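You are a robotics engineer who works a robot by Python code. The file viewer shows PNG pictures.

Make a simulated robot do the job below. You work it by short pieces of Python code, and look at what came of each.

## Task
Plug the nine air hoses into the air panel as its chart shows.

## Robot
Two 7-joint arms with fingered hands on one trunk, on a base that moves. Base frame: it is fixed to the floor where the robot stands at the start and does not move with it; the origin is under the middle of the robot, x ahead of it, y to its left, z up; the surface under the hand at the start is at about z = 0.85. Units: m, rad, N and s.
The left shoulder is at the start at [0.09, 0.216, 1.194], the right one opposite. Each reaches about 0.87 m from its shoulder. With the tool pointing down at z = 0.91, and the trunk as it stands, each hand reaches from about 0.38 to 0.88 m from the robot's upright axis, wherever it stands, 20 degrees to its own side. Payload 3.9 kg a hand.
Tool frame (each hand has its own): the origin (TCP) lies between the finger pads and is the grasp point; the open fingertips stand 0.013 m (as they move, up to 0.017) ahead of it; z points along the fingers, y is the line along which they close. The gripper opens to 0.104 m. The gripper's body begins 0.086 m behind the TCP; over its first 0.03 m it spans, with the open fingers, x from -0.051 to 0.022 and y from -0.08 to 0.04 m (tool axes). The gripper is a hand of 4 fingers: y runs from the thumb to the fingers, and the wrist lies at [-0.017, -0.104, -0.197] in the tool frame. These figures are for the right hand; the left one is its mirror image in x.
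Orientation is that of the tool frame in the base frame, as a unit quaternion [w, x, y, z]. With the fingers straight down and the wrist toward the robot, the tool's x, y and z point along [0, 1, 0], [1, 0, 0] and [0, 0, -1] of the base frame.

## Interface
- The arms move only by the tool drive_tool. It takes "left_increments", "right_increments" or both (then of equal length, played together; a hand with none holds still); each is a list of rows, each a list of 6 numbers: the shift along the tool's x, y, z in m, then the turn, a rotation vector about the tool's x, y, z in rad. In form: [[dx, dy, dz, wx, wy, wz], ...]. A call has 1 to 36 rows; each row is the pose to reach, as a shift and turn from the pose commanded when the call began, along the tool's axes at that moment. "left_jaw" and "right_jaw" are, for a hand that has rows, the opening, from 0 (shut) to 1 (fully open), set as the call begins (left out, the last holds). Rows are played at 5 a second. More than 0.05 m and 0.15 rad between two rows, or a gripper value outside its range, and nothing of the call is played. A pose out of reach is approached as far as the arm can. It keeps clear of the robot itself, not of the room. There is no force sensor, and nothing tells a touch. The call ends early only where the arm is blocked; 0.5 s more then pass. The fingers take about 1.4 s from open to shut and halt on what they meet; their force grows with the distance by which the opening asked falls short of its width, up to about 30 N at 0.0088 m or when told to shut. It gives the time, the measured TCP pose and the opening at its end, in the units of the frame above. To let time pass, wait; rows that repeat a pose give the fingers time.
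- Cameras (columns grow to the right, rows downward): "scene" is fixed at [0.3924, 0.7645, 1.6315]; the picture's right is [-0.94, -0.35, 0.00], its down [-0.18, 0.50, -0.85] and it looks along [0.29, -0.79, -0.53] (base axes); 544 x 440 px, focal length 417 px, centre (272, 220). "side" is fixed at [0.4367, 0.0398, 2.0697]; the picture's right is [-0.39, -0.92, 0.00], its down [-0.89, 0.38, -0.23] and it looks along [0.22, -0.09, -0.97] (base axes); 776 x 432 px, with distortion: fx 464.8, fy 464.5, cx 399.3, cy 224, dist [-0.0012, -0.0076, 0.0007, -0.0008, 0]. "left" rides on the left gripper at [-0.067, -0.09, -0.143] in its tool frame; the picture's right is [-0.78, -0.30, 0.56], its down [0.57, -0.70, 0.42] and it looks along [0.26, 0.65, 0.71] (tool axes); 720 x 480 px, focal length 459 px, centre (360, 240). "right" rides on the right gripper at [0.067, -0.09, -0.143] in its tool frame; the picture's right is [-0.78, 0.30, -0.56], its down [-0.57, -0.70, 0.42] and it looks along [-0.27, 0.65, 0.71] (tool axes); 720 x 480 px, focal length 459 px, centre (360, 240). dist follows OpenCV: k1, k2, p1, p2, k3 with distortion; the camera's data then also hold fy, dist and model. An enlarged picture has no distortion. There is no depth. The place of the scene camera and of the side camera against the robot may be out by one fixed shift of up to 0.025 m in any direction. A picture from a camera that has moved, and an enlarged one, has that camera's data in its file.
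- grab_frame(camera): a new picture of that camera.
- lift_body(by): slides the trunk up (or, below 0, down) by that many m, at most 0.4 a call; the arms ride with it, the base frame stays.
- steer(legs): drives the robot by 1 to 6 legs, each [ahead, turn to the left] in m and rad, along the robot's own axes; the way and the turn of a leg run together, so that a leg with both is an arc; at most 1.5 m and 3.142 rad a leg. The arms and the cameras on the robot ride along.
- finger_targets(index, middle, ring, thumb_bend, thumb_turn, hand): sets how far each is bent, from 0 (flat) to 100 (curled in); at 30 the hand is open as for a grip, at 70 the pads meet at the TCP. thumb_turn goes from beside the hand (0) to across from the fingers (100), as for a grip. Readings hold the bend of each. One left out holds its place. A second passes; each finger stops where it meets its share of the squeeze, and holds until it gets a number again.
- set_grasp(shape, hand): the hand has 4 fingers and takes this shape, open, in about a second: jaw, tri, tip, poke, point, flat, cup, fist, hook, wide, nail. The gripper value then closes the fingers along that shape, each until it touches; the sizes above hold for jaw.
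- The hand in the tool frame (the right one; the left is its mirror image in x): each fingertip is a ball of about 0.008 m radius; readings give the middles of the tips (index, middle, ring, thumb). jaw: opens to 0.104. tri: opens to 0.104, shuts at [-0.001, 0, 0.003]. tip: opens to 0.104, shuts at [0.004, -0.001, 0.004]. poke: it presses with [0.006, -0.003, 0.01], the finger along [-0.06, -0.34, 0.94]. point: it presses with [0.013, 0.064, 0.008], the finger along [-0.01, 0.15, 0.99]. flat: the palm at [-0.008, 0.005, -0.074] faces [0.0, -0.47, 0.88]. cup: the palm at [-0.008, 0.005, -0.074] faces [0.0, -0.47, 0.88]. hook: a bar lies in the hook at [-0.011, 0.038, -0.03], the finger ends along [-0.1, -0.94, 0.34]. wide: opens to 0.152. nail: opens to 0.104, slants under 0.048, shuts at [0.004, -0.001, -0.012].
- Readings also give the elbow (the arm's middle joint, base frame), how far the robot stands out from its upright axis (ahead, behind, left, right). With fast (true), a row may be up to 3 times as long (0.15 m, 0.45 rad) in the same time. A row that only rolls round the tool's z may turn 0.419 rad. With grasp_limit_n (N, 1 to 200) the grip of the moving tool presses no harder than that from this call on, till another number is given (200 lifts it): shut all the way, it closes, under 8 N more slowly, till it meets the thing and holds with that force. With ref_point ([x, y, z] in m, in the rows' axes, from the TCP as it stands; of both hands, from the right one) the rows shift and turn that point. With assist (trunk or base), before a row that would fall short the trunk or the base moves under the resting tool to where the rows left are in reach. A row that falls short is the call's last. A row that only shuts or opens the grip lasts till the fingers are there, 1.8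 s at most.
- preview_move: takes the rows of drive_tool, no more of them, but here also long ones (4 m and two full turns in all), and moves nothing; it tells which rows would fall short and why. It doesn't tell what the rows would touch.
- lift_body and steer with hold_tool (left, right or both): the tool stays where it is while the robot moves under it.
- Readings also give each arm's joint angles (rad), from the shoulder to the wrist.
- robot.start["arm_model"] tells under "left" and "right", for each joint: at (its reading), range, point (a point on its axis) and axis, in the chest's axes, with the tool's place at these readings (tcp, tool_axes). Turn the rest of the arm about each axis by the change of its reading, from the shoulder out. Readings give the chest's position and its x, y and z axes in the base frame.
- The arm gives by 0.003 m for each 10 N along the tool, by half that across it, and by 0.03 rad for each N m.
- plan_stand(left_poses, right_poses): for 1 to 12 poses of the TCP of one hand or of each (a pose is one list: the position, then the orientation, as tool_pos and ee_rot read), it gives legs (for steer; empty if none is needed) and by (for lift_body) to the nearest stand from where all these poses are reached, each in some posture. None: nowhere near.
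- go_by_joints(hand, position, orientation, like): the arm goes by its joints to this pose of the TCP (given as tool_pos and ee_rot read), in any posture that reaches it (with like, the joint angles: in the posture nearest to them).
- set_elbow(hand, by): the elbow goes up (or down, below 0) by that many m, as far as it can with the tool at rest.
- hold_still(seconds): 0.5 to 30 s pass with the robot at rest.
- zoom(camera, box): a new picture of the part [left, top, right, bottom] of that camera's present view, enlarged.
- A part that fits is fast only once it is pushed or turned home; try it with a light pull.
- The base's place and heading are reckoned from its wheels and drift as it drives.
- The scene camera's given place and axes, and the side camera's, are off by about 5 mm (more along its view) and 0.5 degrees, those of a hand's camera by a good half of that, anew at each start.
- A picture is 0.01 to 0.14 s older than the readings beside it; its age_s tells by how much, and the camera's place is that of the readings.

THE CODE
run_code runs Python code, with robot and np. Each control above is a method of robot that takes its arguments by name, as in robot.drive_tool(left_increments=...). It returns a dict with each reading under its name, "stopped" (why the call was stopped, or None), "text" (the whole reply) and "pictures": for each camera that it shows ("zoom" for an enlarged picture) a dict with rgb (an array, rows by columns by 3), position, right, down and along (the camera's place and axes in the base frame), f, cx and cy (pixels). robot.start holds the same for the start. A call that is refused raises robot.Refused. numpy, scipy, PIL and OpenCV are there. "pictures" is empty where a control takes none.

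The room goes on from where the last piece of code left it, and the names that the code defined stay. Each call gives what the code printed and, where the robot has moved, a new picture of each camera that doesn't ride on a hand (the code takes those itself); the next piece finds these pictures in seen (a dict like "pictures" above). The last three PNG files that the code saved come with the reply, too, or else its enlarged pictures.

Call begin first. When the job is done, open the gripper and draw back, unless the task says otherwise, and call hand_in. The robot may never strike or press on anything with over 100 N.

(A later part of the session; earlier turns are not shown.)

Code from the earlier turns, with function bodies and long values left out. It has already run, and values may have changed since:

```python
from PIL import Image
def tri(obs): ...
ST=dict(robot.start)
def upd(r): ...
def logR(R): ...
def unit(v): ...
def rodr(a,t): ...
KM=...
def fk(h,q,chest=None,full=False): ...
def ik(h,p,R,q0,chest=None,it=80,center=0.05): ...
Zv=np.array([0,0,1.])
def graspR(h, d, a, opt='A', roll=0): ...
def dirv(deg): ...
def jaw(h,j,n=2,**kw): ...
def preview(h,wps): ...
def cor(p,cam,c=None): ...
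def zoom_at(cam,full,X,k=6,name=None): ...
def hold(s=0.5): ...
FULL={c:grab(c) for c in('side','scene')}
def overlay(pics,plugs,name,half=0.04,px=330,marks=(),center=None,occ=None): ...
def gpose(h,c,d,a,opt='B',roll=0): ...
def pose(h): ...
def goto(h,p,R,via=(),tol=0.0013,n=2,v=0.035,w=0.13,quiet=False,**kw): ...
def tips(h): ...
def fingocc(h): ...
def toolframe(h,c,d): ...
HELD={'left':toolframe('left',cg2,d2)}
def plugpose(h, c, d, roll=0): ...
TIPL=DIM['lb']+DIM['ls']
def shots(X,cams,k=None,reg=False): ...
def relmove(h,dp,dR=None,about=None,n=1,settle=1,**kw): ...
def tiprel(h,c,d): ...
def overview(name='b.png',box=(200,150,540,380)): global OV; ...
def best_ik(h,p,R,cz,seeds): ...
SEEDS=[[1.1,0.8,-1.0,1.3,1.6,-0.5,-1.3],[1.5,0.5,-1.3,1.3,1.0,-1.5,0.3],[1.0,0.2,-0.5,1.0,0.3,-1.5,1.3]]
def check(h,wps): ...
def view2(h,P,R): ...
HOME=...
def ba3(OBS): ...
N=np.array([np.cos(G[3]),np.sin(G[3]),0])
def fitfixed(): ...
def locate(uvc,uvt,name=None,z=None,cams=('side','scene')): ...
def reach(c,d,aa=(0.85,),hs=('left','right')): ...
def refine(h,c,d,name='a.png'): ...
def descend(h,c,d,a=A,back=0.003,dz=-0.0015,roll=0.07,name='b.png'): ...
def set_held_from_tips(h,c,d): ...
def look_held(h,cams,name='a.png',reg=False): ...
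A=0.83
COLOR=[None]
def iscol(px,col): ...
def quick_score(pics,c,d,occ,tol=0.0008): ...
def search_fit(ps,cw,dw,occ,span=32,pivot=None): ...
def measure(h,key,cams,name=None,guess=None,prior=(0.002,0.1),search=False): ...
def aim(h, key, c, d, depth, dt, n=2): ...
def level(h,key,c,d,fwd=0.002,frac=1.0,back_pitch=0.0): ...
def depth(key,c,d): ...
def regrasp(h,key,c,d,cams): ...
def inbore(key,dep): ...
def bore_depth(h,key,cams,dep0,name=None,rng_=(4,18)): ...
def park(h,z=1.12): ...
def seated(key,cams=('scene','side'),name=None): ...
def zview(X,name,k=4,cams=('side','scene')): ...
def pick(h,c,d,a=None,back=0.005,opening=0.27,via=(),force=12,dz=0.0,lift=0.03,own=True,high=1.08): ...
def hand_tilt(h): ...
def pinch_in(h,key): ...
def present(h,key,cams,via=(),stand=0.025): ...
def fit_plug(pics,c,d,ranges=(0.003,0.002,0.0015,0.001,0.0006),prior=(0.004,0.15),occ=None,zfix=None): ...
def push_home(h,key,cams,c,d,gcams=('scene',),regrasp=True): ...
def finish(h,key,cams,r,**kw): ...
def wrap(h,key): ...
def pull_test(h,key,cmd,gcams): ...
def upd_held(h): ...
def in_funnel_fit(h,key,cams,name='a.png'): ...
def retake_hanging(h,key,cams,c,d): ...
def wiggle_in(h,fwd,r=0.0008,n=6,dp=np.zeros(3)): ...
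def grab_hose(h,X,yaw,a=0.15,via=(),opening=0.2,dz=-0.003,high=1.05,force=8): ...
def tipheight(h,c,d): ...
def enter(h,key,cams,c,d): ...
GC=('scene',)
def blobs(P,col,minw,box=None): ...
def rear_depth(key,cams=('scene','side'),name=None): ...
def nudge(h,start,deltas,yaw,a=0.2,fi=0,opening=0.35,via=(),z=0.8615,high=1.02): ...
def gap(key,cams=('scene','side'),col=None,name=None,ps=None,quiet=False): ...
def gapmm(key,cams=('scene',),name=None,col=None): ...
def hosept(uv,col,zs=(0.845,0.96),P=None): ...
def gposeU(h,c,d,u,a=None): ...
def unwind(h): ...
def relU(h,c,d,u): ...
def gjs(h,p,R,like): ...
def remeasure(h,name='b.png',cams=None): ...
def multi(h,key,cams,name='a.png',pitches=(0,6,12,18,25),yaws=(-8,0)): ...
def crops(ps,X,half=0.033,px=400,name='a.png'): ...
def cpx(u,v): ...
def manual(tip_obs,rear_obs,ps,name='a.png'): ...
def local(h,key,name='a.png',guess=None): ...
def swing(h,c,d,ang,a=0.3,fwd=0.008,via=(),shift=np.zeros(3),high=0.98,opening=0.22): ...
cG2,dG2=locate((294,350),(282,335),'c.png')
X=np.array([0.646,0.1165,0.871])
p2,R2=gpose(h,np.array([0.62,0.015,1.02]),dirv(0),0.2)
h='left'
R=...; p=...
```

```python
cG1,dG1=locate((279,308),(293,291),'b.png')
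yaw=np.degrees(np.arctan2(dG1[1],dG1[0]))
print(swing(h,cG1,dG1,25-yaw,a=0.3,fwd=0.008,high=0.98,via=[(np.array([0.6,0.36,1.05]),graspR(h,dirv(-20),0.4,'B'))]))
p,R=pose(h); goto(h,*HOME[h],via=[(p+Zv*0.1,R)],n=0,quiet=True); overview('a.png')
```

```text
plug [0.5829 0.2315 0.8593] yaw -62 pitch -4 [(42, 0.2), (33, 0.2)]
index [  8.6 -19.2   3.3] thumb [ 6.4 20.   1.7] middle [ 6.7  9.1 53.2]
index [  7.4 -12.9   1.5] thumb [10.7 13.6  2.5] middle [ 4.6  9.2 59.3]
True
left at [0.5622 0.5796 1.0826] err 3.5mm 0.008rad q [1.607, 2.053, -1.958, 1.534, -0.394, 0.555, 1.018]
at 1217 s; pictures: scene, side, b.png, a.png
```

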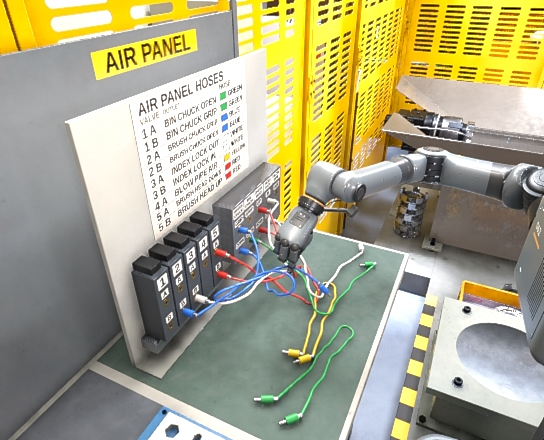

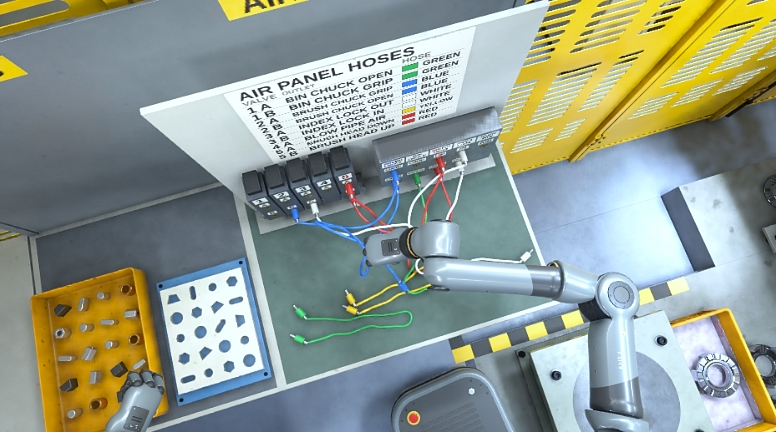

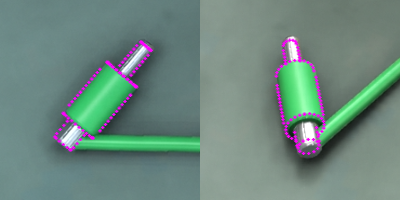

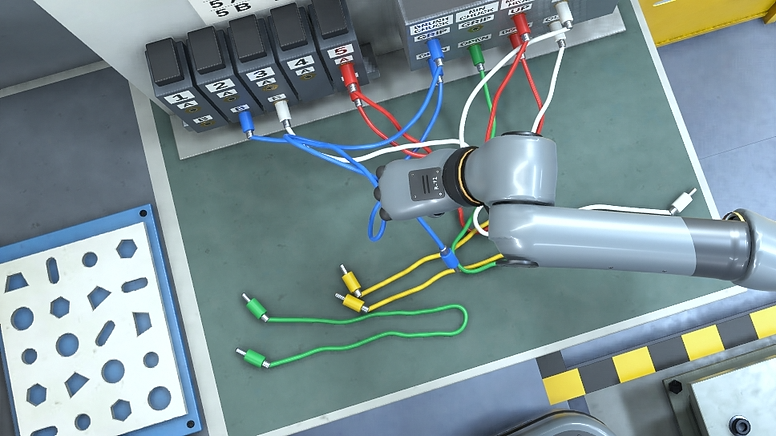

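```python
h='left'; key='1B'; CAMS=[h,'scene','side']; COLOR[0]='green'
upd(robot.set_elbow(hand='left',by=-0.08)); print(ST['left_joint angles'])
c,d=locate((256,309),(243,293),'c.png'); c[2]=min(c[2],0.859)
if pick(h,c,d,back=0.006,high=0.99):
    c1,d1=remeasure(h)
```

```text
[2.286, 2.103, -2.513, 1.463, -0.653, 0.627, 1.152]
plug [0.5929 0.2594 0.858 ] yaw 21 pitch -1 [(30, 0.1), (64, 0.1)]
PREVIEW left hand would fall short: row 1, 2, 3 (row 1: joint 3 at its end (1 is at the shoulder); short by 0.124 m and 0.087 rad; another posture of the arm reaches the last pose; with assist the robot looks for a place from which the rows are in reach)
left fingertips at the last pose, as now bent (base frame): [[0.59, 0.238, 0.857], [0.554, 0.255, 0.899
at 1218 s; pictures: scene, side, c.png
```

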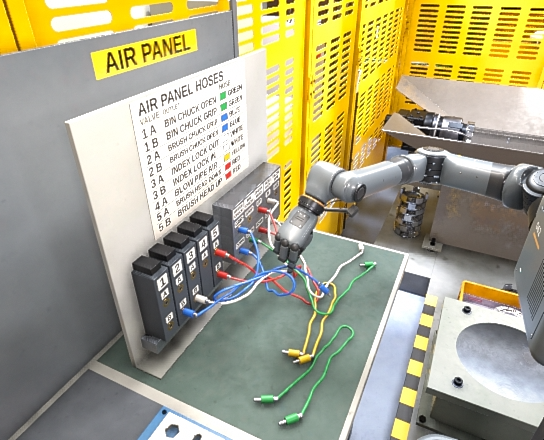

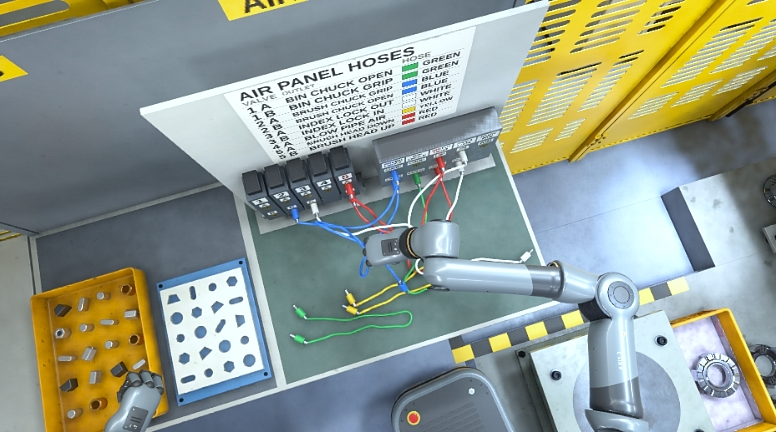

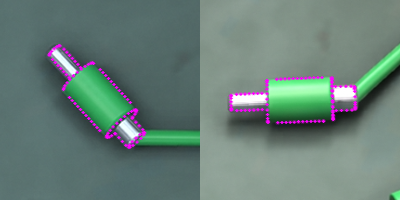

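```python
gjs(h,np.array([0.6,0.36,1.06]),graspR(h,dirv(21),A,'B'),[0.7,1.7,-1.2,1.9,-0.3,0.3,1.0])
if pick(h,c,d,back=0.006,high=0.99):
    c1,d1=remeasure(h)
```

```text
gjs [ 0.94  1.89 -1.17  1.86 -0.72  0.34  1.37] xmax 0.603 zmin 1.060 y 0.36 0.58
left gj None [0.6003, 0.3596, 1.0598] [1.435, 1.899, -1.684, 1.869, -0.703, 0.333, 1.34]
own cam: shift [-0.   1.  -0.3] dyaw 2.6 [(59, 0.0)]
index [ -6.6 -17.7   9.1] thumb [-6.3 17.5  7.1] middle [-33.1   8.2  51.4]
index [ -7.1 -13.9   1.7] thumb [-5.2 12.3  3.3] middle [-38.6   8.1  49.6]
held: shift [ 0.5 -1.  -0.9] turn 1.9 [(29, 0.2), (13, 0.1), (34, 0.1)] 0.0082
index [ -6.4 -12.9   2.3] thumb [-5.  14.1  3.4] middle [-42.9   7.8  51.3]
held [0.5932 0.2589 0.8861] yaw 22 pitch 0 [(30, 0.5), (11, 0.1), (51, 0.1)] 0.0082 tilt 0.72
index [ -6.8 -13.5   1.9] thumb [-4.5 13.5  2.9] middle [-40.2   8.2  52.6]
at 1236 s; pictures: scene, side, a.png, b.png
```

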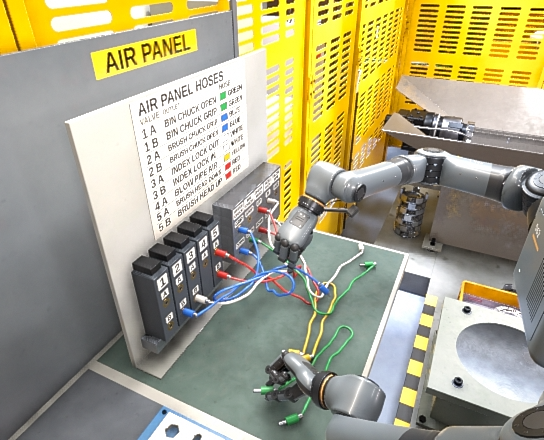

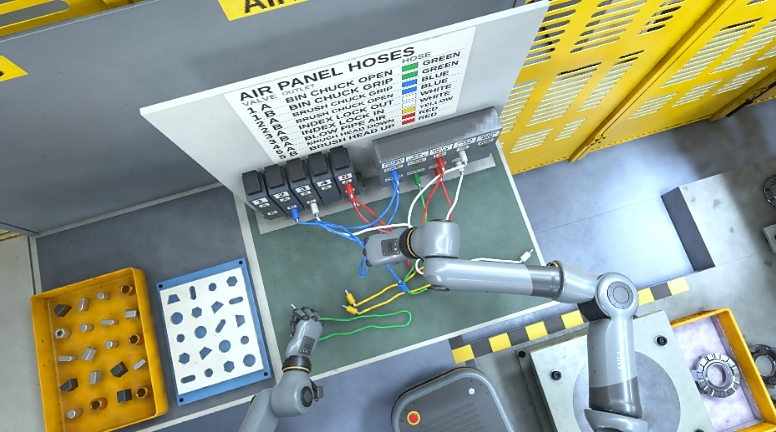

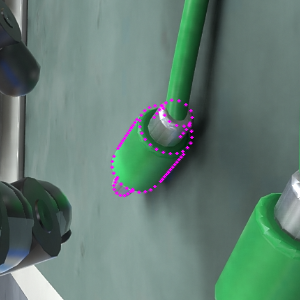

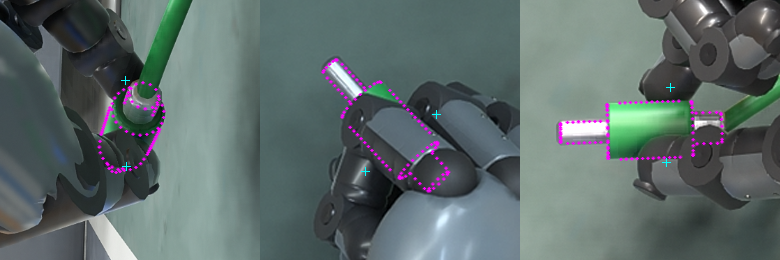

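```python
HELD[h]=toolframe(h,c1,d1)
r=present(h,key,CAMS,via=[plugpose(h,np.array([0.60,0.30,1.0]),dirv(15)),plugpose(h,np.array([0.70,0.28,1.0]),N)]); overview('c.png'); print(hand_tilt(h))
```

```text
1B tip [-25.   -0.1   0.1] ang [-0.4  1. ] dev [ 0.  -0.5 -0. ] [(31, 0.7), (24, 0.1), (15, 0.1)] w 0.0085 S
index [ -6.9 -13.    1.5] thumb [-4.6 13.9  3. ] middle [-39.5   8.1  53.3]
0.8298123505029263
at 1242 s; pictures: scene, side, a.png, c.png
```

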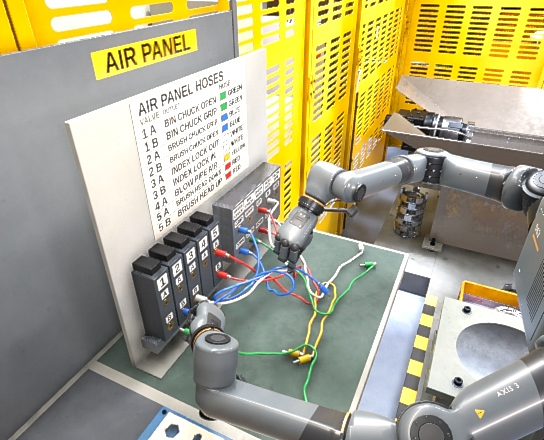

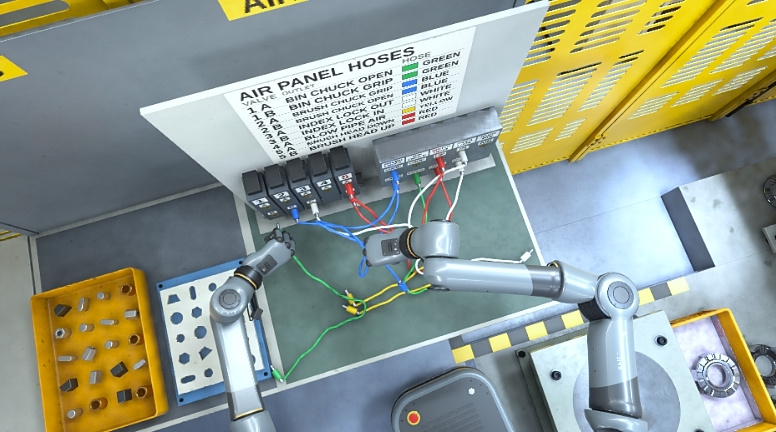

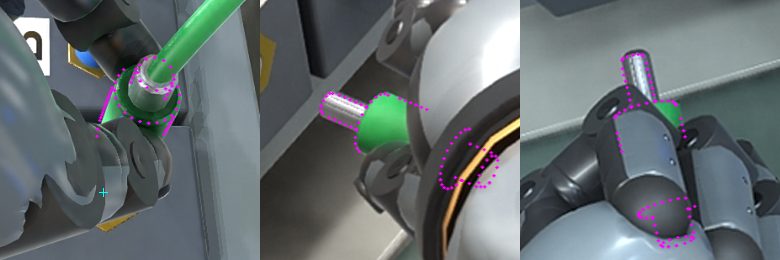

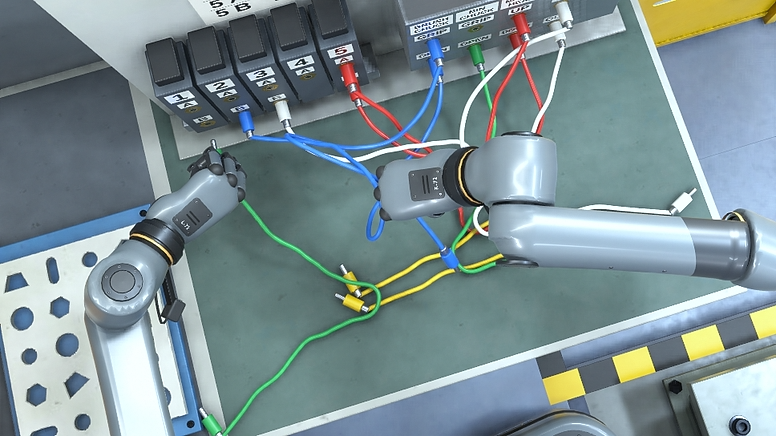

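```python
r=enter(h,key,CAMS,*r); print(r,hand_tilt(h))
if r is not None: tiprel(h,*r)
```

```text
1B tip [-9.3  0.2 -1.6] ang [-2.  -1.5] dev [-0.8  0.5 -0.7] [(38, 0.1), (11, 0.0), (14, 0.1)] w 0.0085 
1B tip [-1.7  1.4  1.5] ang [0.5 0.9] dev [-0.6 -0.7  0.7] [(34, 1.0), (23, 0.3), (8, 0.1)] w 0.0086 
1B tip [-2.5 -0.6  0.3] ang [1.9 2.1] dev [ 0.3  0.5 -0.1] [(36, 0.4), (25, 0.0), (13, 0.0)] w 0.0086 
1B tip [3.8 1.2 1. ] ang [0.8 1.6] dev [-1.4  0.5 -0.2] [(27, 0.5), (19, 0.1), (11, 0.1)] w 0.0092 
  gap 10.2 tips 2.9 0.0004
1B tip [ 6.7 -4.  -1. ] ang [-7.7 -1.6] dev [ 1.3 -0.  -0.1] [(30, 0.0), (17, 0.1), (4, 0.1)] w 0.0091 S
  gap 7.6 tips 2.8 0.0004
(array([0.8155, 0.2203, 0.9502]), array([ 0.9692, -0.2445, -0.0283])) 0.8115155784781862
index [ -4.  -13.3   1.6] thumb [-4.8 11.5  4.1] middle [-40.4   1.8  52.5]
at 1250 s; pictures: scene, side, a.png
```

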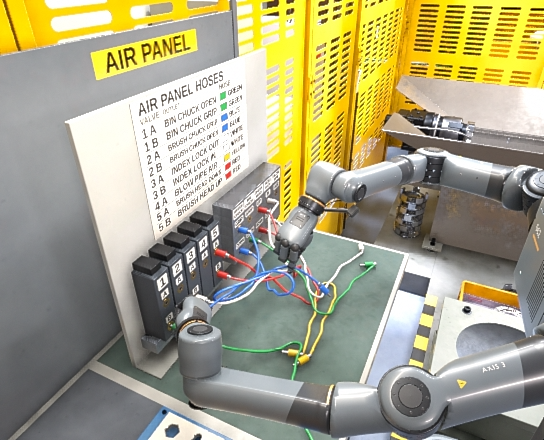

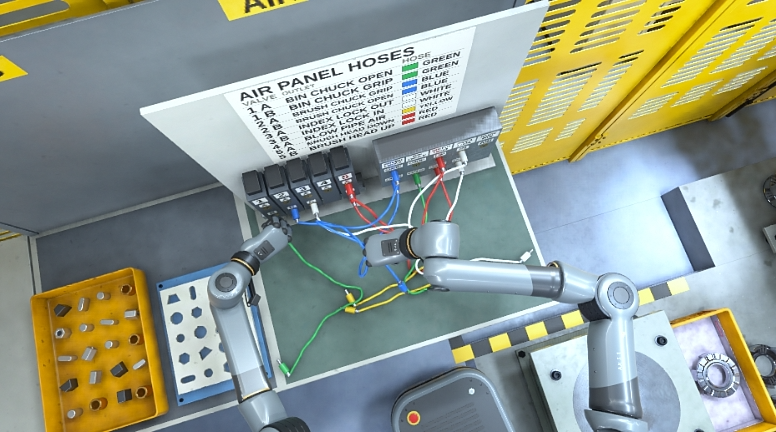

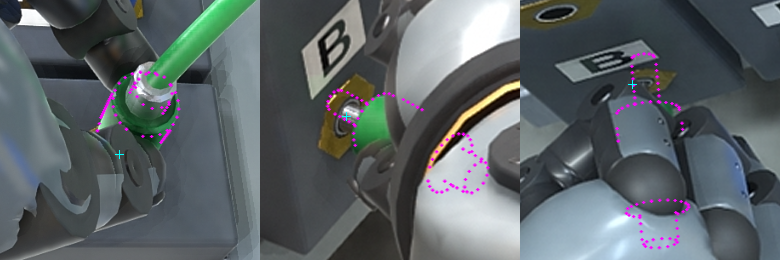

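```python
wiggle_in(h,0.0015,n=6); g=gapmm(key,GC); print(g)
finish(h,key,CAMS,inbore(key,(14.5-g)/1000))
```

```text
7.0
let go: gap 7.2 (fit 7.0)
index [ -5.6 -19.1  -0.4] thumb [-6.8 20.6 -3.7] middle [-35.   10.1  40.9]
cmd 17 pinch 12.2 gap 0.7 ch -0.0010 | cmd 19 pinch 13.9 gap -0.4 ch -0.0015
under pull: gap -0.4 pinch -20.4 0.0017 0.0104
home True
left at [0.5591 0.5754 1.0805] err 4.7mm 0.006rad q [-0.475, 1.63, 0.412, 1.396, -0.85, 0.723, 1.318]
1B final gap [-0.4, -0.8]
at 1271 s; pictures: scene, side, b.png, a.png, c.png
```

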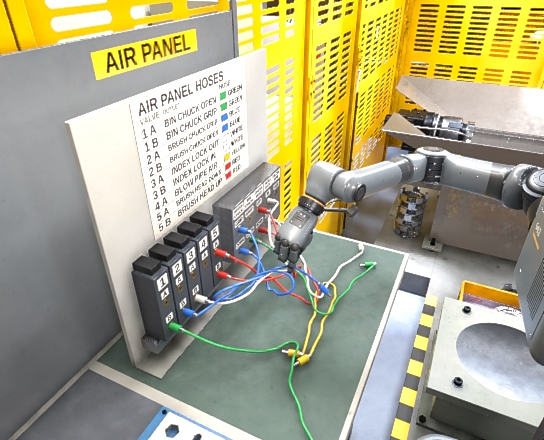

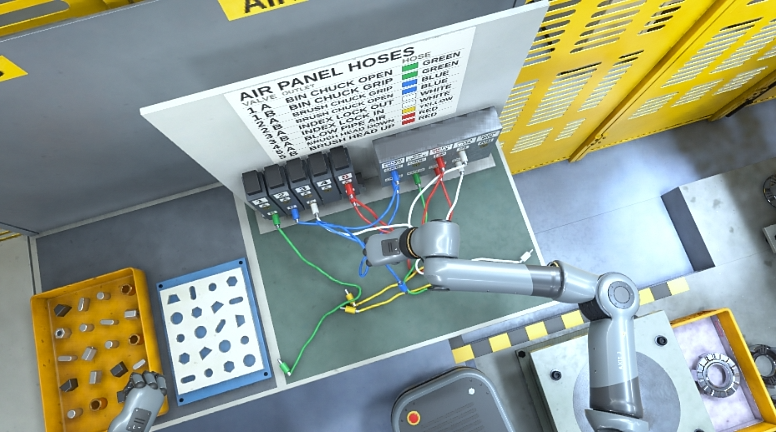

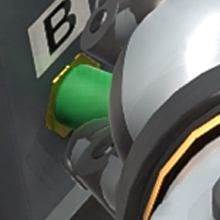

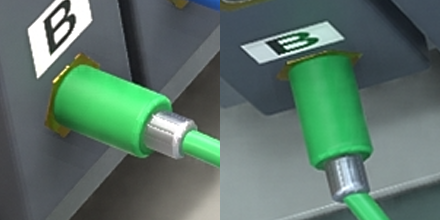

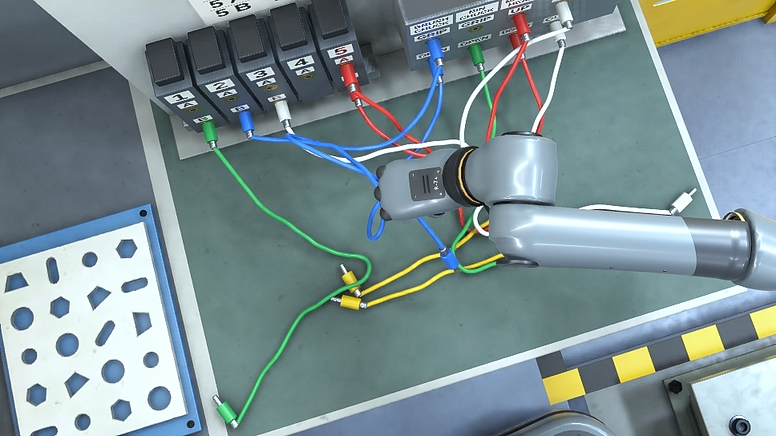

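```python
COLOR[0]='blue'
X,e=tri([(OV,450,258),(cor(FULL['scene'],'scene'),327,290)]); print(X,e)
ps=shots(X,['scene','side','right']); CR=[]; crops(ps,X,half=0.06)
print(pose('right'),tips('right')[[0,3]])
```

```text
[ 0.5387 -0.009   0.9529] [4.7, 4.7]
(array([0.6237, 0.0146, 1.0224]), array([[-0.9459,  0.2554,  0.2   ],
       [ 0.2712,  0.9609,  0.0556],
       [-0.178 ,  0.1069, -0.9782]])) [[0.6184 0.0205 1.0176]
 [0.6231 0.0072 1.0178]]
at 1271 s; pictures: a.png
```

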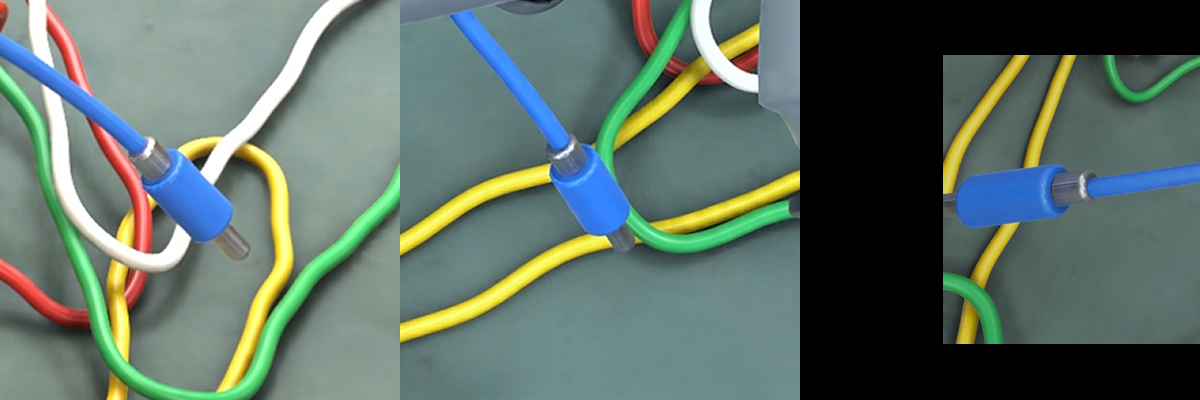

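```python
tipX,e1=tri([cpx(239,252),cpx(626,244)]); reX,e2=tri([cpx(145,148),cpx(563,148)]); d0=unit(tipX-reX); print(e1,e2,np.linalg.norm(tipX-reX))
c,d,q=fit_plug(ps,tipX-d0*TIPL,d0); print(c,d,q,'yaw %.0f pitch %.0f'%(np.degrees(np.arctan2(d[1],d[0])),np.degrees(np.arcsin(d[2]))))
overlay(ps,[(c,d)],'a.png',px=260)
cB,dB=c,d
```

```text
[0.5, 0.5] [0.1, 0.1] 0.04970322894700666
[ 0.5426 -0.0073  0.9548] [-0.5985 -0.1453 -0.7879] [(44, 0.2), (56, 0.2), (50, 0.7)] yaw -166 pitch -52
at 1271 s; pictures: a.png
```

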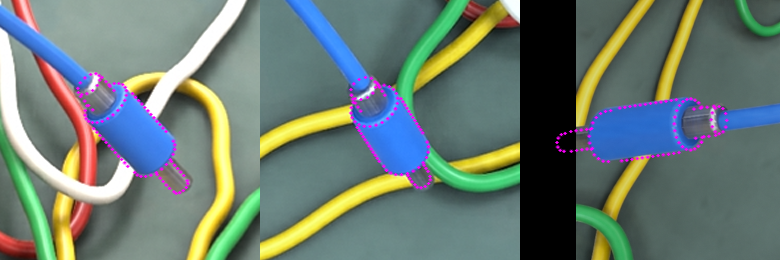

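```python
SEEDS2=SEEDS+[[0.9,1.0,-1.3,1.6,-0.1,0.5,0.8],[0.5,0.5,-1,1.5,-1,-1,2],[1.2,1.2,-1.2,1.2,-0.7,1.2,1.5],[1.2,1.2,-1.2,1.5,0.5,1.0,-0.5]]
pR,RR=pose('right'); pc=tips('right')[[0,3]].mean(0)
for dyaw in (0,-30,-60):
    Q=rodr(Zv,np.radians(dyaw)); newpc=np.array([0.63,0.05,1.05]); c2=newpc+Q@(cB-pc); d2=Q@dB
    for U in (dirv(90+dyaw),unit(dirv(90+dyaw)+Zv*0.6)):
        print(dyaw,np.round(c2,3),np.round(U,2),best_ik('left',*gposeU('left',c2-d2*0.007,d2,U),1.18,SEEDS2))
    Rn=Q@rodr(np.array([1.,0,0]),0.6)@RR; print('  right',np.round(-Rn[:,2],2),best_ik('right',newpc,Rn,1.18,SEEDS2))
overlay(ps,[(cB,dB)],'a.png',px=200)
```

```text
0 [0.552 0.029 0.987] [0. 1. 0.] (np.float64(0.95), array([ 1.2,  1.1, -1.2,  1.6, -1.2,  1. , -1.8]))
0 [0.552 0.029 0.987] [0.   0.86 0.51] (np.float64(0.87), array([ 1.5,  1.1, -1.4,  1.6, -1.4,  1.1, -1.2]))
  right [-0.2  -0.6   0.78] (np.float64(1.04), array([ 1.2,  0.9, -1.3,  1.5, -0.3,  0.4,  1.7]))
-30 [0.552 0.071 0.987] [0.5  0.87 0.  ] (np.float64(0.56), array([ 1.1,  0.9, -0.9,  1.6,  1.9, -1.4,  1.1]))
-30 [0.552 0.071 0.987] [0.43 0.74 0.51] (np.float64(0.75), array([ 1.4,  1.1, -1.3,  1.4, -1.3,  1.3, -2. ]))
  right [-0.47 -0.42  0.78] (np.float64(0.6), array([ 1.1,  0.9, -1.2,  1.9,  0. , -0.5,  1.4]))
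-60 [0.573 0.107 0.987] [0.87 0.5  0.  ] (np.float64(0.24), array([ 1.3,  0.7, -1. ,  1. ,  1.9, -1.8,  0.4]))
-60 [0.573 0.107 0.987] [0.74 0.43 0.51] (np.float64(0.47), array([ 1.3,  0.9, -1.1,  1.5,  1.8, -1.5,  0.8]))
  right [-0.62 -0.13  0.78] (np.float64(0.65), array([ 0.6,  0.3, -0.8,  1.9, -0.3, -1.2,  1. ]))
at 1271 s; pictures: a.png
```

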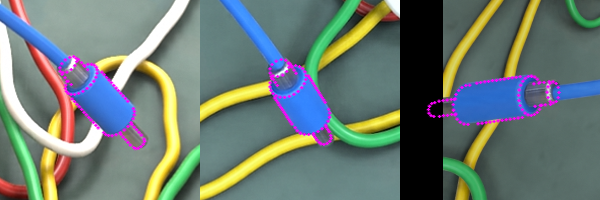

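```python
h='right'; Q=rodr(np.array([1.,0,0]),0.5); newpc=np.array([0.63,0.035,1.05]); p2=newpc+Q@(pR-pc); R2=Q@RR
if check(h,[(p2,R2)]):
    goto(h,p2,R2,v=0.008,w=0.05,n=0); hold(3.0)
    X=newpc+(cB-pc); ps=shots(X,['scene','side','right']); crops(ps,X,half=0.06); overview('b.png')
```

```text
right at [0.6327 0.0319 1.0554] err 1.8mm 0.005rad q [0.995, 0.84, -0.766, 1.74, 1.737, -0.66, -0.471]
at 1280 s; pictures: scene, side, a.png, b.png
```

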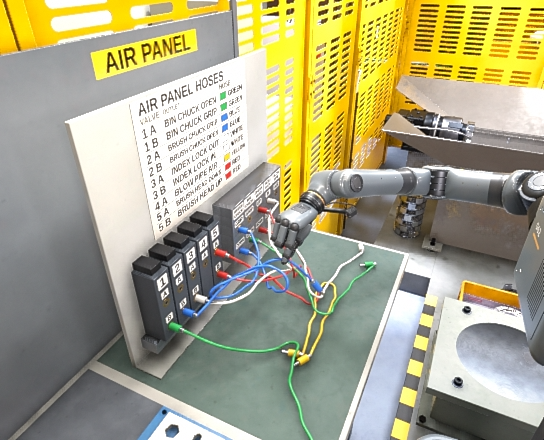

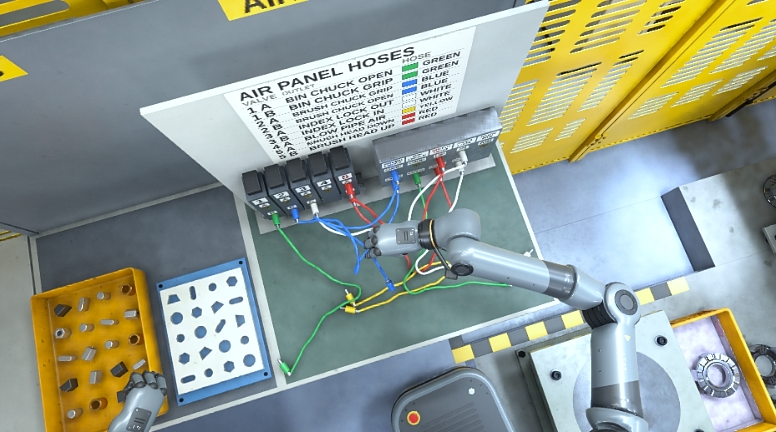

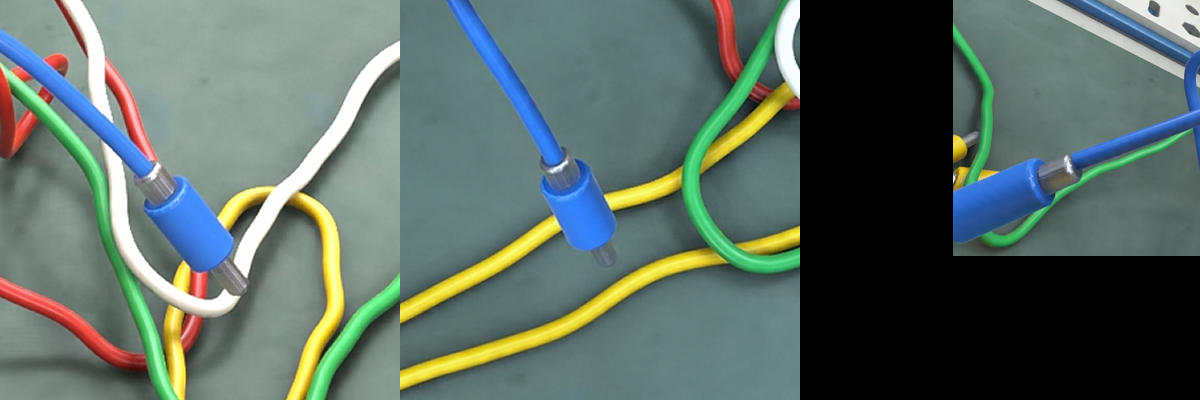

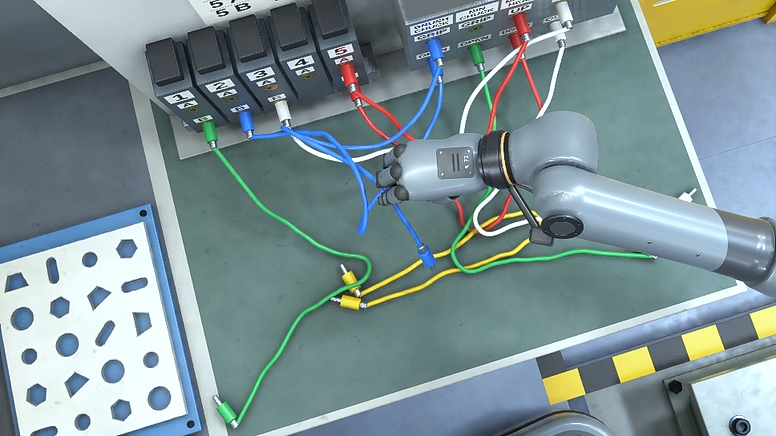

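```python
tipX,e1=tri([cpx(238,286),cpx(606,260)]); reX,e2=tri([cpx(149,175),cpx(557,162)]); d0=unit(tipX-reX); print(e1,e2,np.linalg.norm(tipX-reX))
cB,dB,q=fit_plug(ps,tipX-d0*TIPL,d0); print(cB,dB,q)
h='left'; U=unit(np.array([0,1.,0])+Zv*0.25); U=unit(U-dB*(U@dB))
pG,RG=gposeU(h,cB-dB*0.007-U*0.001,dB,U)
pS=np.array([0.56,0.27,1.10])
if gjs(h,pS,RG,[1.2,1.5,-1.2,1.6,-1.2,1.0,-1.6]):
    jaw(h,0.32,2,grasp_limit_n=12)
    if check(h,[(pG+U*0.04,RG),(pG,RG)]):
        goto(h,pG+U*0.04,RG,v=0.015); hold(1.0)
        ps=shots(cB,['left','scene','side','right'])
        c,d,q=fit_plug(ps,cB,dB,occ=fingocc('left')); print(c,d,q); tp=tips('left')
        overlay(ps,[(c,d)],'a.png',px=260,marks=[tp[0],tp[3]]); overview('b.png')
```

```text
[0.2, 0.2] [0.1, 0.1] 0.04762511883879711
[0.5538 0.0201 0.9824] [-0.5694 -0.0811 -0.818 ] [(37, 0.2), (50, 0.1), (38, 1.2)]
gjs [ 1.26  1.55 -1.14  1.44 -1.06  1.39 -2.13] xmax 0.628 zmin 1.072 y 0.27 0.58
left gj None [0.56, 0.2705, 1.1001] [1.272, 1.546, -1.152, 1.438, -1.054, 1.386, -2.133]
left at [0.5489 0.0636 0.9886] err 1.2mm 0.006rad q [1.297, 1.185, -1.269, 1.653, -1.349, 1.093, -1.618]
[0.5554 0.0199 0.98  ] [-0.5551 -0.0818 -0.8278] [(50, 0.3), (2, 0.0), (50, 0.1), (39, 0.7)]
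at 1302 s; pictures: scene, side, a.png, b.png
```

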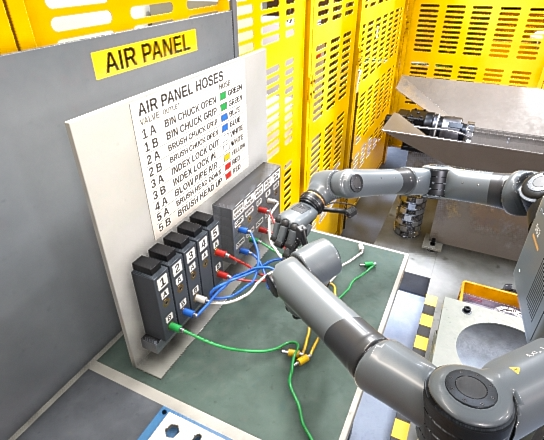

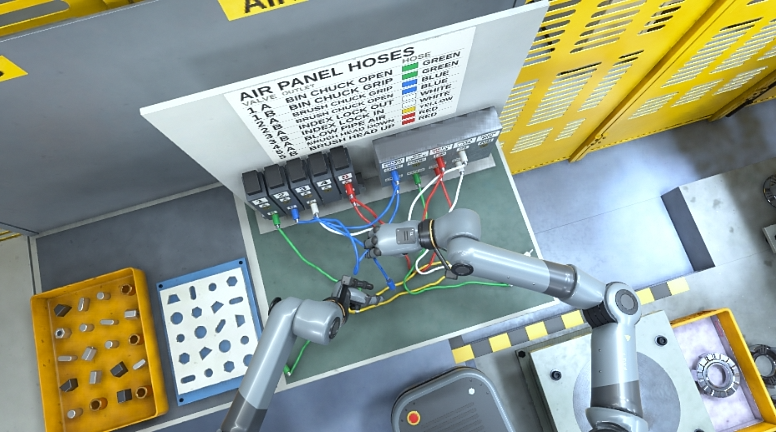

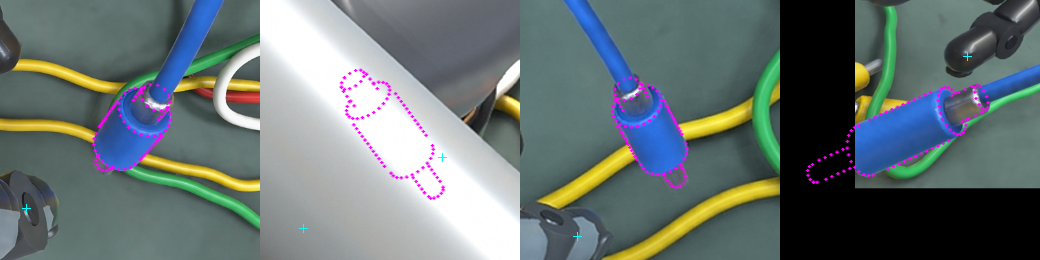

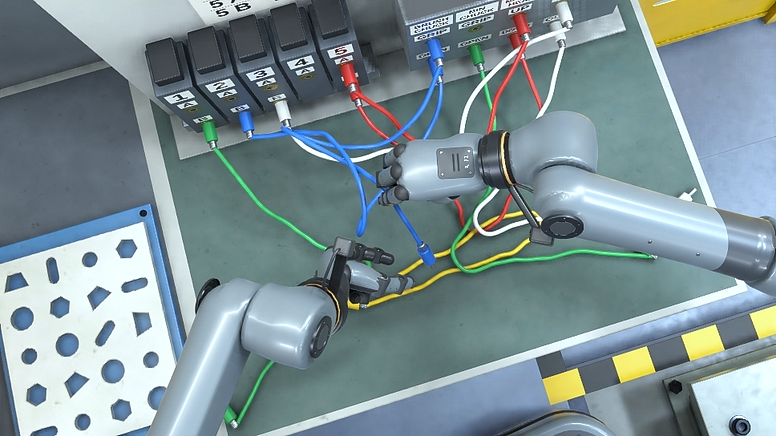

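```python
cB,dB=c,d; U=unit(U-dB*(U@dB))
pG,RG=gposeU(h,cB-dB*0.007-U*0.001,dB,U)
camL=pG+RG@np.array([-0.067,-0.09,-0.143]); pR,RR=pose('right')
print('left cam in right tool frame',RR.T@(camL-pR),'left palm',RR.T@(pG+RG@np.array([-0.022,0.04,-0.1])-pR))
goto(h,pG+U*0.016,RG,v=0.01,quiet=True); goto(h,pG,RG,v=0.006)
jaw(h,0.22,3,grasp_limit_n=12)
ps=shots(cB,['left','side','right'])
c,d,q=fit_plug(ps,cB,dB,occ=fingocc('left')); print(c,d,q); tp=tips('left'); relU(h,c,d,U)
overlay(ps,[(c,d)],'a.png',px=300,marks=[tp[0],tp[3]])
```

```text
left cam in right tool frame [ 0.0523  0.0651 -0.088 ] left palm [0.0287 0.0373 0.0515]
left at [0.5586 0.0242 0.986 ] err 0.8mm 0.002rad q [1.375, 1.084, -1.323, 1.606, -1.372, 1.065, -1.545]
[0.555  0.0215 0.9788] [-0.5716 -0.0312 -0.82  ] [(33, 0.4), (20, 0.1), (33, 1.2)]
index [ -7.9 -20.1  -1. ] thumb [-8.8 19.7 -4.2] w 0.0205
at 1318 s; pictures: scene, side, a.png
```

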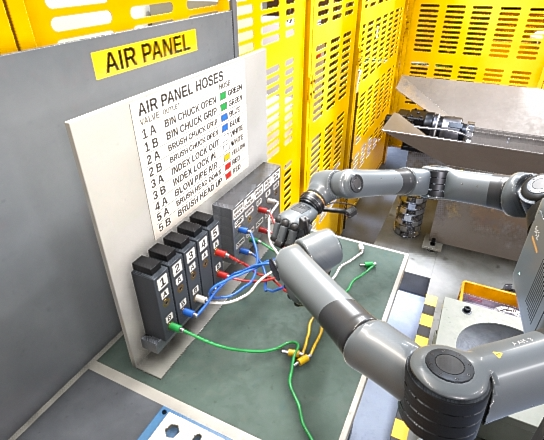

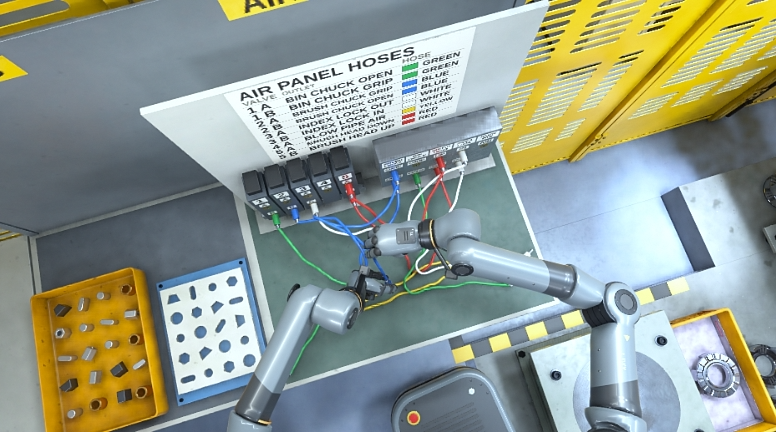

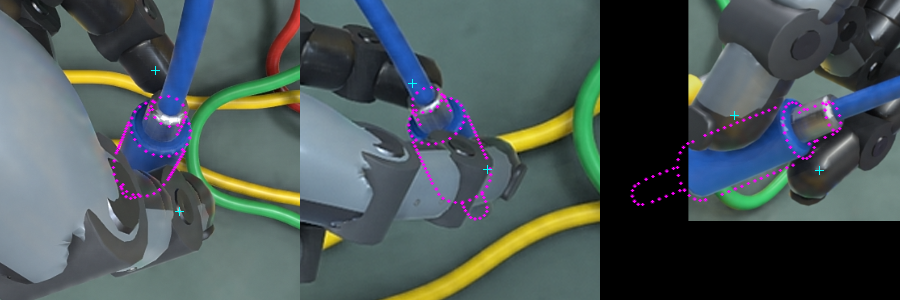

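```python
relmove(h,d*0.0018+U*0.0005,n=2)
jaw(h,0.0,4,grasp_limit_n=14); relU(h,c,d,U)
ps=shots(c,['left','side','right'])
c,d,q=fit_plug(ps,c,d,occ=fingocc('left')); print(c,d,q); tp=tips('left'); relU(h,c,d,U)
overlay(ps,[(c,d)],'a.png',px=300,marks=[tp[0],tp[3]]); HELD[h]=toolframe(h,c,d); print(HELD[h])
```

```text
index [ -8.3 -13.   -1.9] thumb [-4.5 12.   3. ] w 0.0068
[0.556  0.0225 0.979 ] [-0.4697 -0.0109 -0.8828] [(20, 0.6), (20, 0.0), (28, 0.3)]
index [ -6.  -13.   -2.9] thumb [-5.3 12.3  2.2] w 0.0068
(array([0.0022, 0.0016, 0.0063]), array([0.6638, 0.2636, 0.6999]))
at 1323 s; pictures: scene, side, a.png
```

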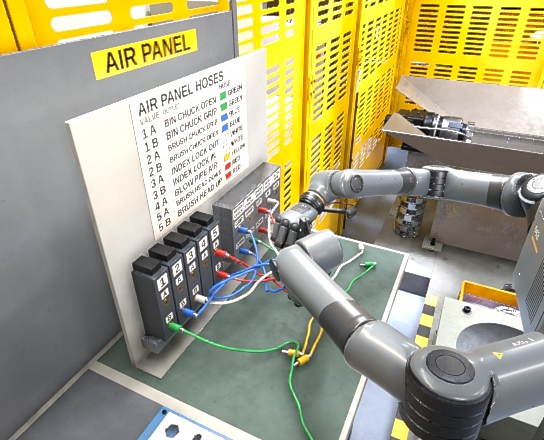

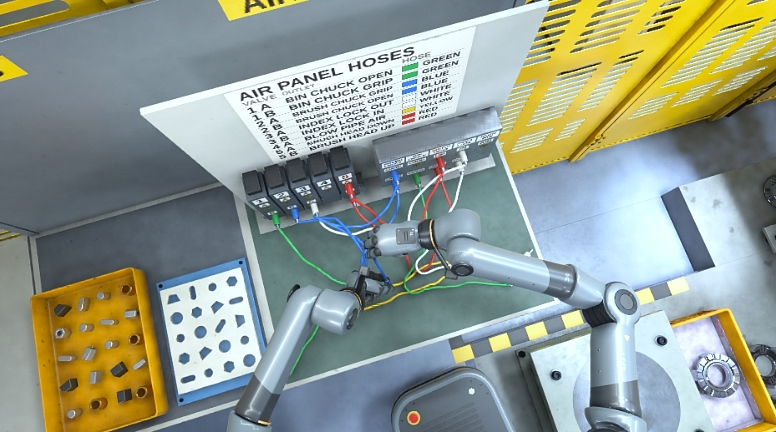

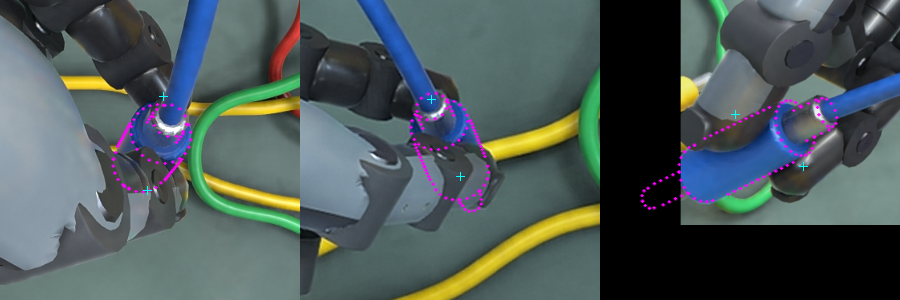

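```python
jaw('right',0.3,4); pR,RR=pose('right')
goto('right',*HOME['right'],via=[(pR-RR[:,2]*0.03+np.array([0.005,-0.01,0]),RR),(pR+np.array([0.0,-0.12,0.07]),RR)],n=0,quiet=True,v=0.025)
p,R=pose(h); p2,R2=plugpose(h,np.array([0.62,0.17,1.06]),dirv(-15))
Rm=R@rodr(unit(logR(R.T@R2)),np.linalg.norm(logR(R.T@R2))*0.5); pm=np.array([0.58,0.11,1.03])
print(np.linalg.norm(logR(R.T@R2)))
if check(h,[(pm,Rm),(p2,R2)]):
    goto(h,pm,Rm,v=0.012,w=0.06,n=0); overview('a.png'); c1,d1=remeasure(h)
```

```text
2.646900463538117
PREVIEW left hand would fall short: row 2 (row 2: joint 7 at its end (1 is at the shoulder); short by 0.056 m and 1.012 rad; another posture of the arm reaches the last pose; with assist the robot looks for a place from which the rows are in reach)
left fingertips at the last pose, as now bent (base frame): [[0.61, 0.159, 1.057], [0.582, 0.187, 1.11], [0.5
at 1330 s; pictures: scene, side
```

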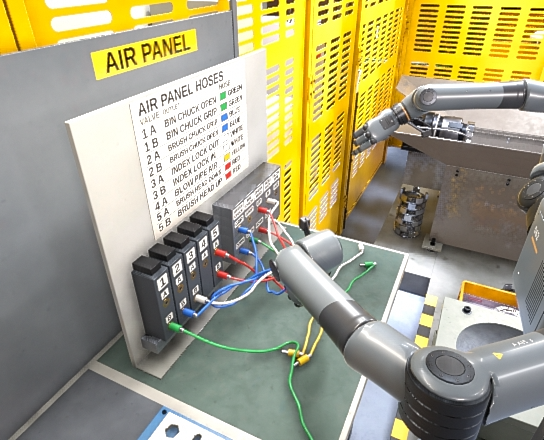

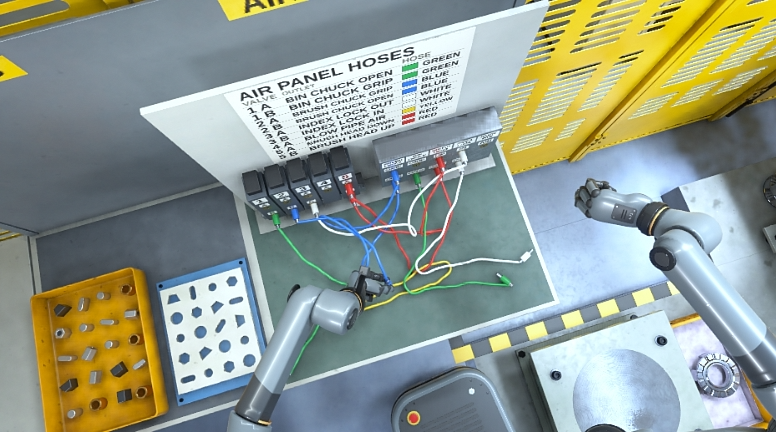

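```python
ch=ST['chest position']; q0=np.array(ST['left_joint angles']); print(q0)
q1,e,mg=ik(h,p2,R2,[1.2,1.3,-1.3,1.7,-1.0,0.6,1.2],ch,center=0.0); print(np.round(q1,2),e)
wps=[]
for s in np.linspace(0,1,7)[1:]:
    pp,RR=fk(h,q0+(q1-q0)*s,ch); pos=p+(p2-p)*s; wps.append((pos,RR)); print(np.round(pp,3),'d',np.round(RR@HELD[h][1],2),'z',np.round(RR[:,2],2))
wps[-1]=(p2,R2)
print(preview(h,wps)[:600])
overview('a.png')
```

```text
[ 1.374  1.087 -1.323  1.611 -1.372  1.065 -1.545]
[ 1.02  1.54 -1.11  1.82 -0.61  0.46  1.31] 2.862494297560492e-16
[0.578 0.029 1.009] d [-0.53 -0.48 -0.7 ] z [ 0.04 -0.91 -0.41]
[0.6   0.051 1.031] d [-0.36 -0.85 -0.39] z [ 0.4  -0.89 -0.23]
[0.617 0.083 1.044] d [-0.   -1.   -0.08] z [ 0.7  -0.69 -0.19]
[0.623 0.118 1.051] d [ 0.42 -0.9   0.13] z [ 0.85 -0.43 -0.3 ]
[0.621 0.149 1.055] d [ 0.78 -0.61  0.16] z [ 0.84 -0.22 -0.5 ]
[0.614 0.172 1.063] d [ 0.97 -0.26 -0.  ] z [ 0.68 -0.16 -0.71]
left hand would fall short: row 6 (row 6: joint 7 at its end (1 is at the shoulder); short by 0.006 m and 1.239 rad; another posture of the arm reaches the last pose; with assist the robot looks for a place from which the rows are in reach)
left fingertips at the last pose, as now bent (base frame): [[0.61, 0.159, 1.057], [0.582, 0.187, 1.11], [0.591, 0.193, 1.127], [0.618, 0.184, 1.062]]
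at 1330 s; pictures: scene, side, a.png
```

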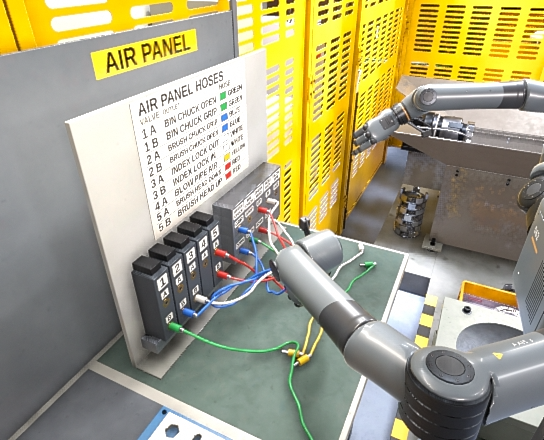

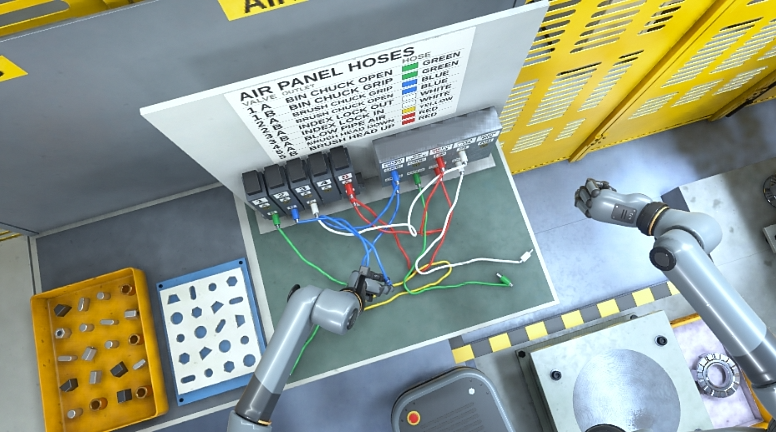

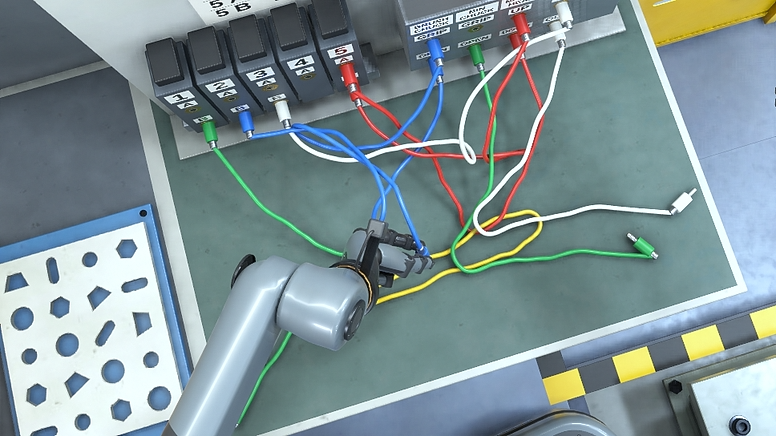

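```python
print(KM['left']['rg'])
goto(h,*wps[2],via=wps[:2],v=0.012,w=0.06,n=0); hold(0.5); overview('a.png'); c1,d1=remeasure(h)
print(preview(h,wps[3:])[:300])
```

```text
[[-1.1519  2.9671]
 [-0.4014  2.5656]
 [-2.5656  2.5656]
 [ 0.0349  2.5133]
 [-2.8623  2.8623]
 [-2.0071  2.0071]
 [-3.002   3.002 ]]
left at [0.5854 0.0983 1.0232] err 0.8mm 0.012rad q [1.148, 1.424, -1.271, 1.845, -0.944, 0.672, -0.197]
held [0.5878 0.0912 1.0204] yaw -95 pitch -3 [(23, 0.6), (36, 0.3), (17, 0.2)] 0.0065 tilt 0.89
index [ -7.2  -0.7 -12.1] thumb [-5.8  1.5 13.4] middle [-36.7 -50.5  18.1]
every row is in reach
left fingertips at the last pose, as now bent (base frame): [[0.611, 0.16, 1.058], [0.583, 0.186, 1.111], [0.592, 0.192, 1.128], [0.618, 0.184, 1.062]]
at 1338 s; pictures: scene, side, a.png, b.png
```

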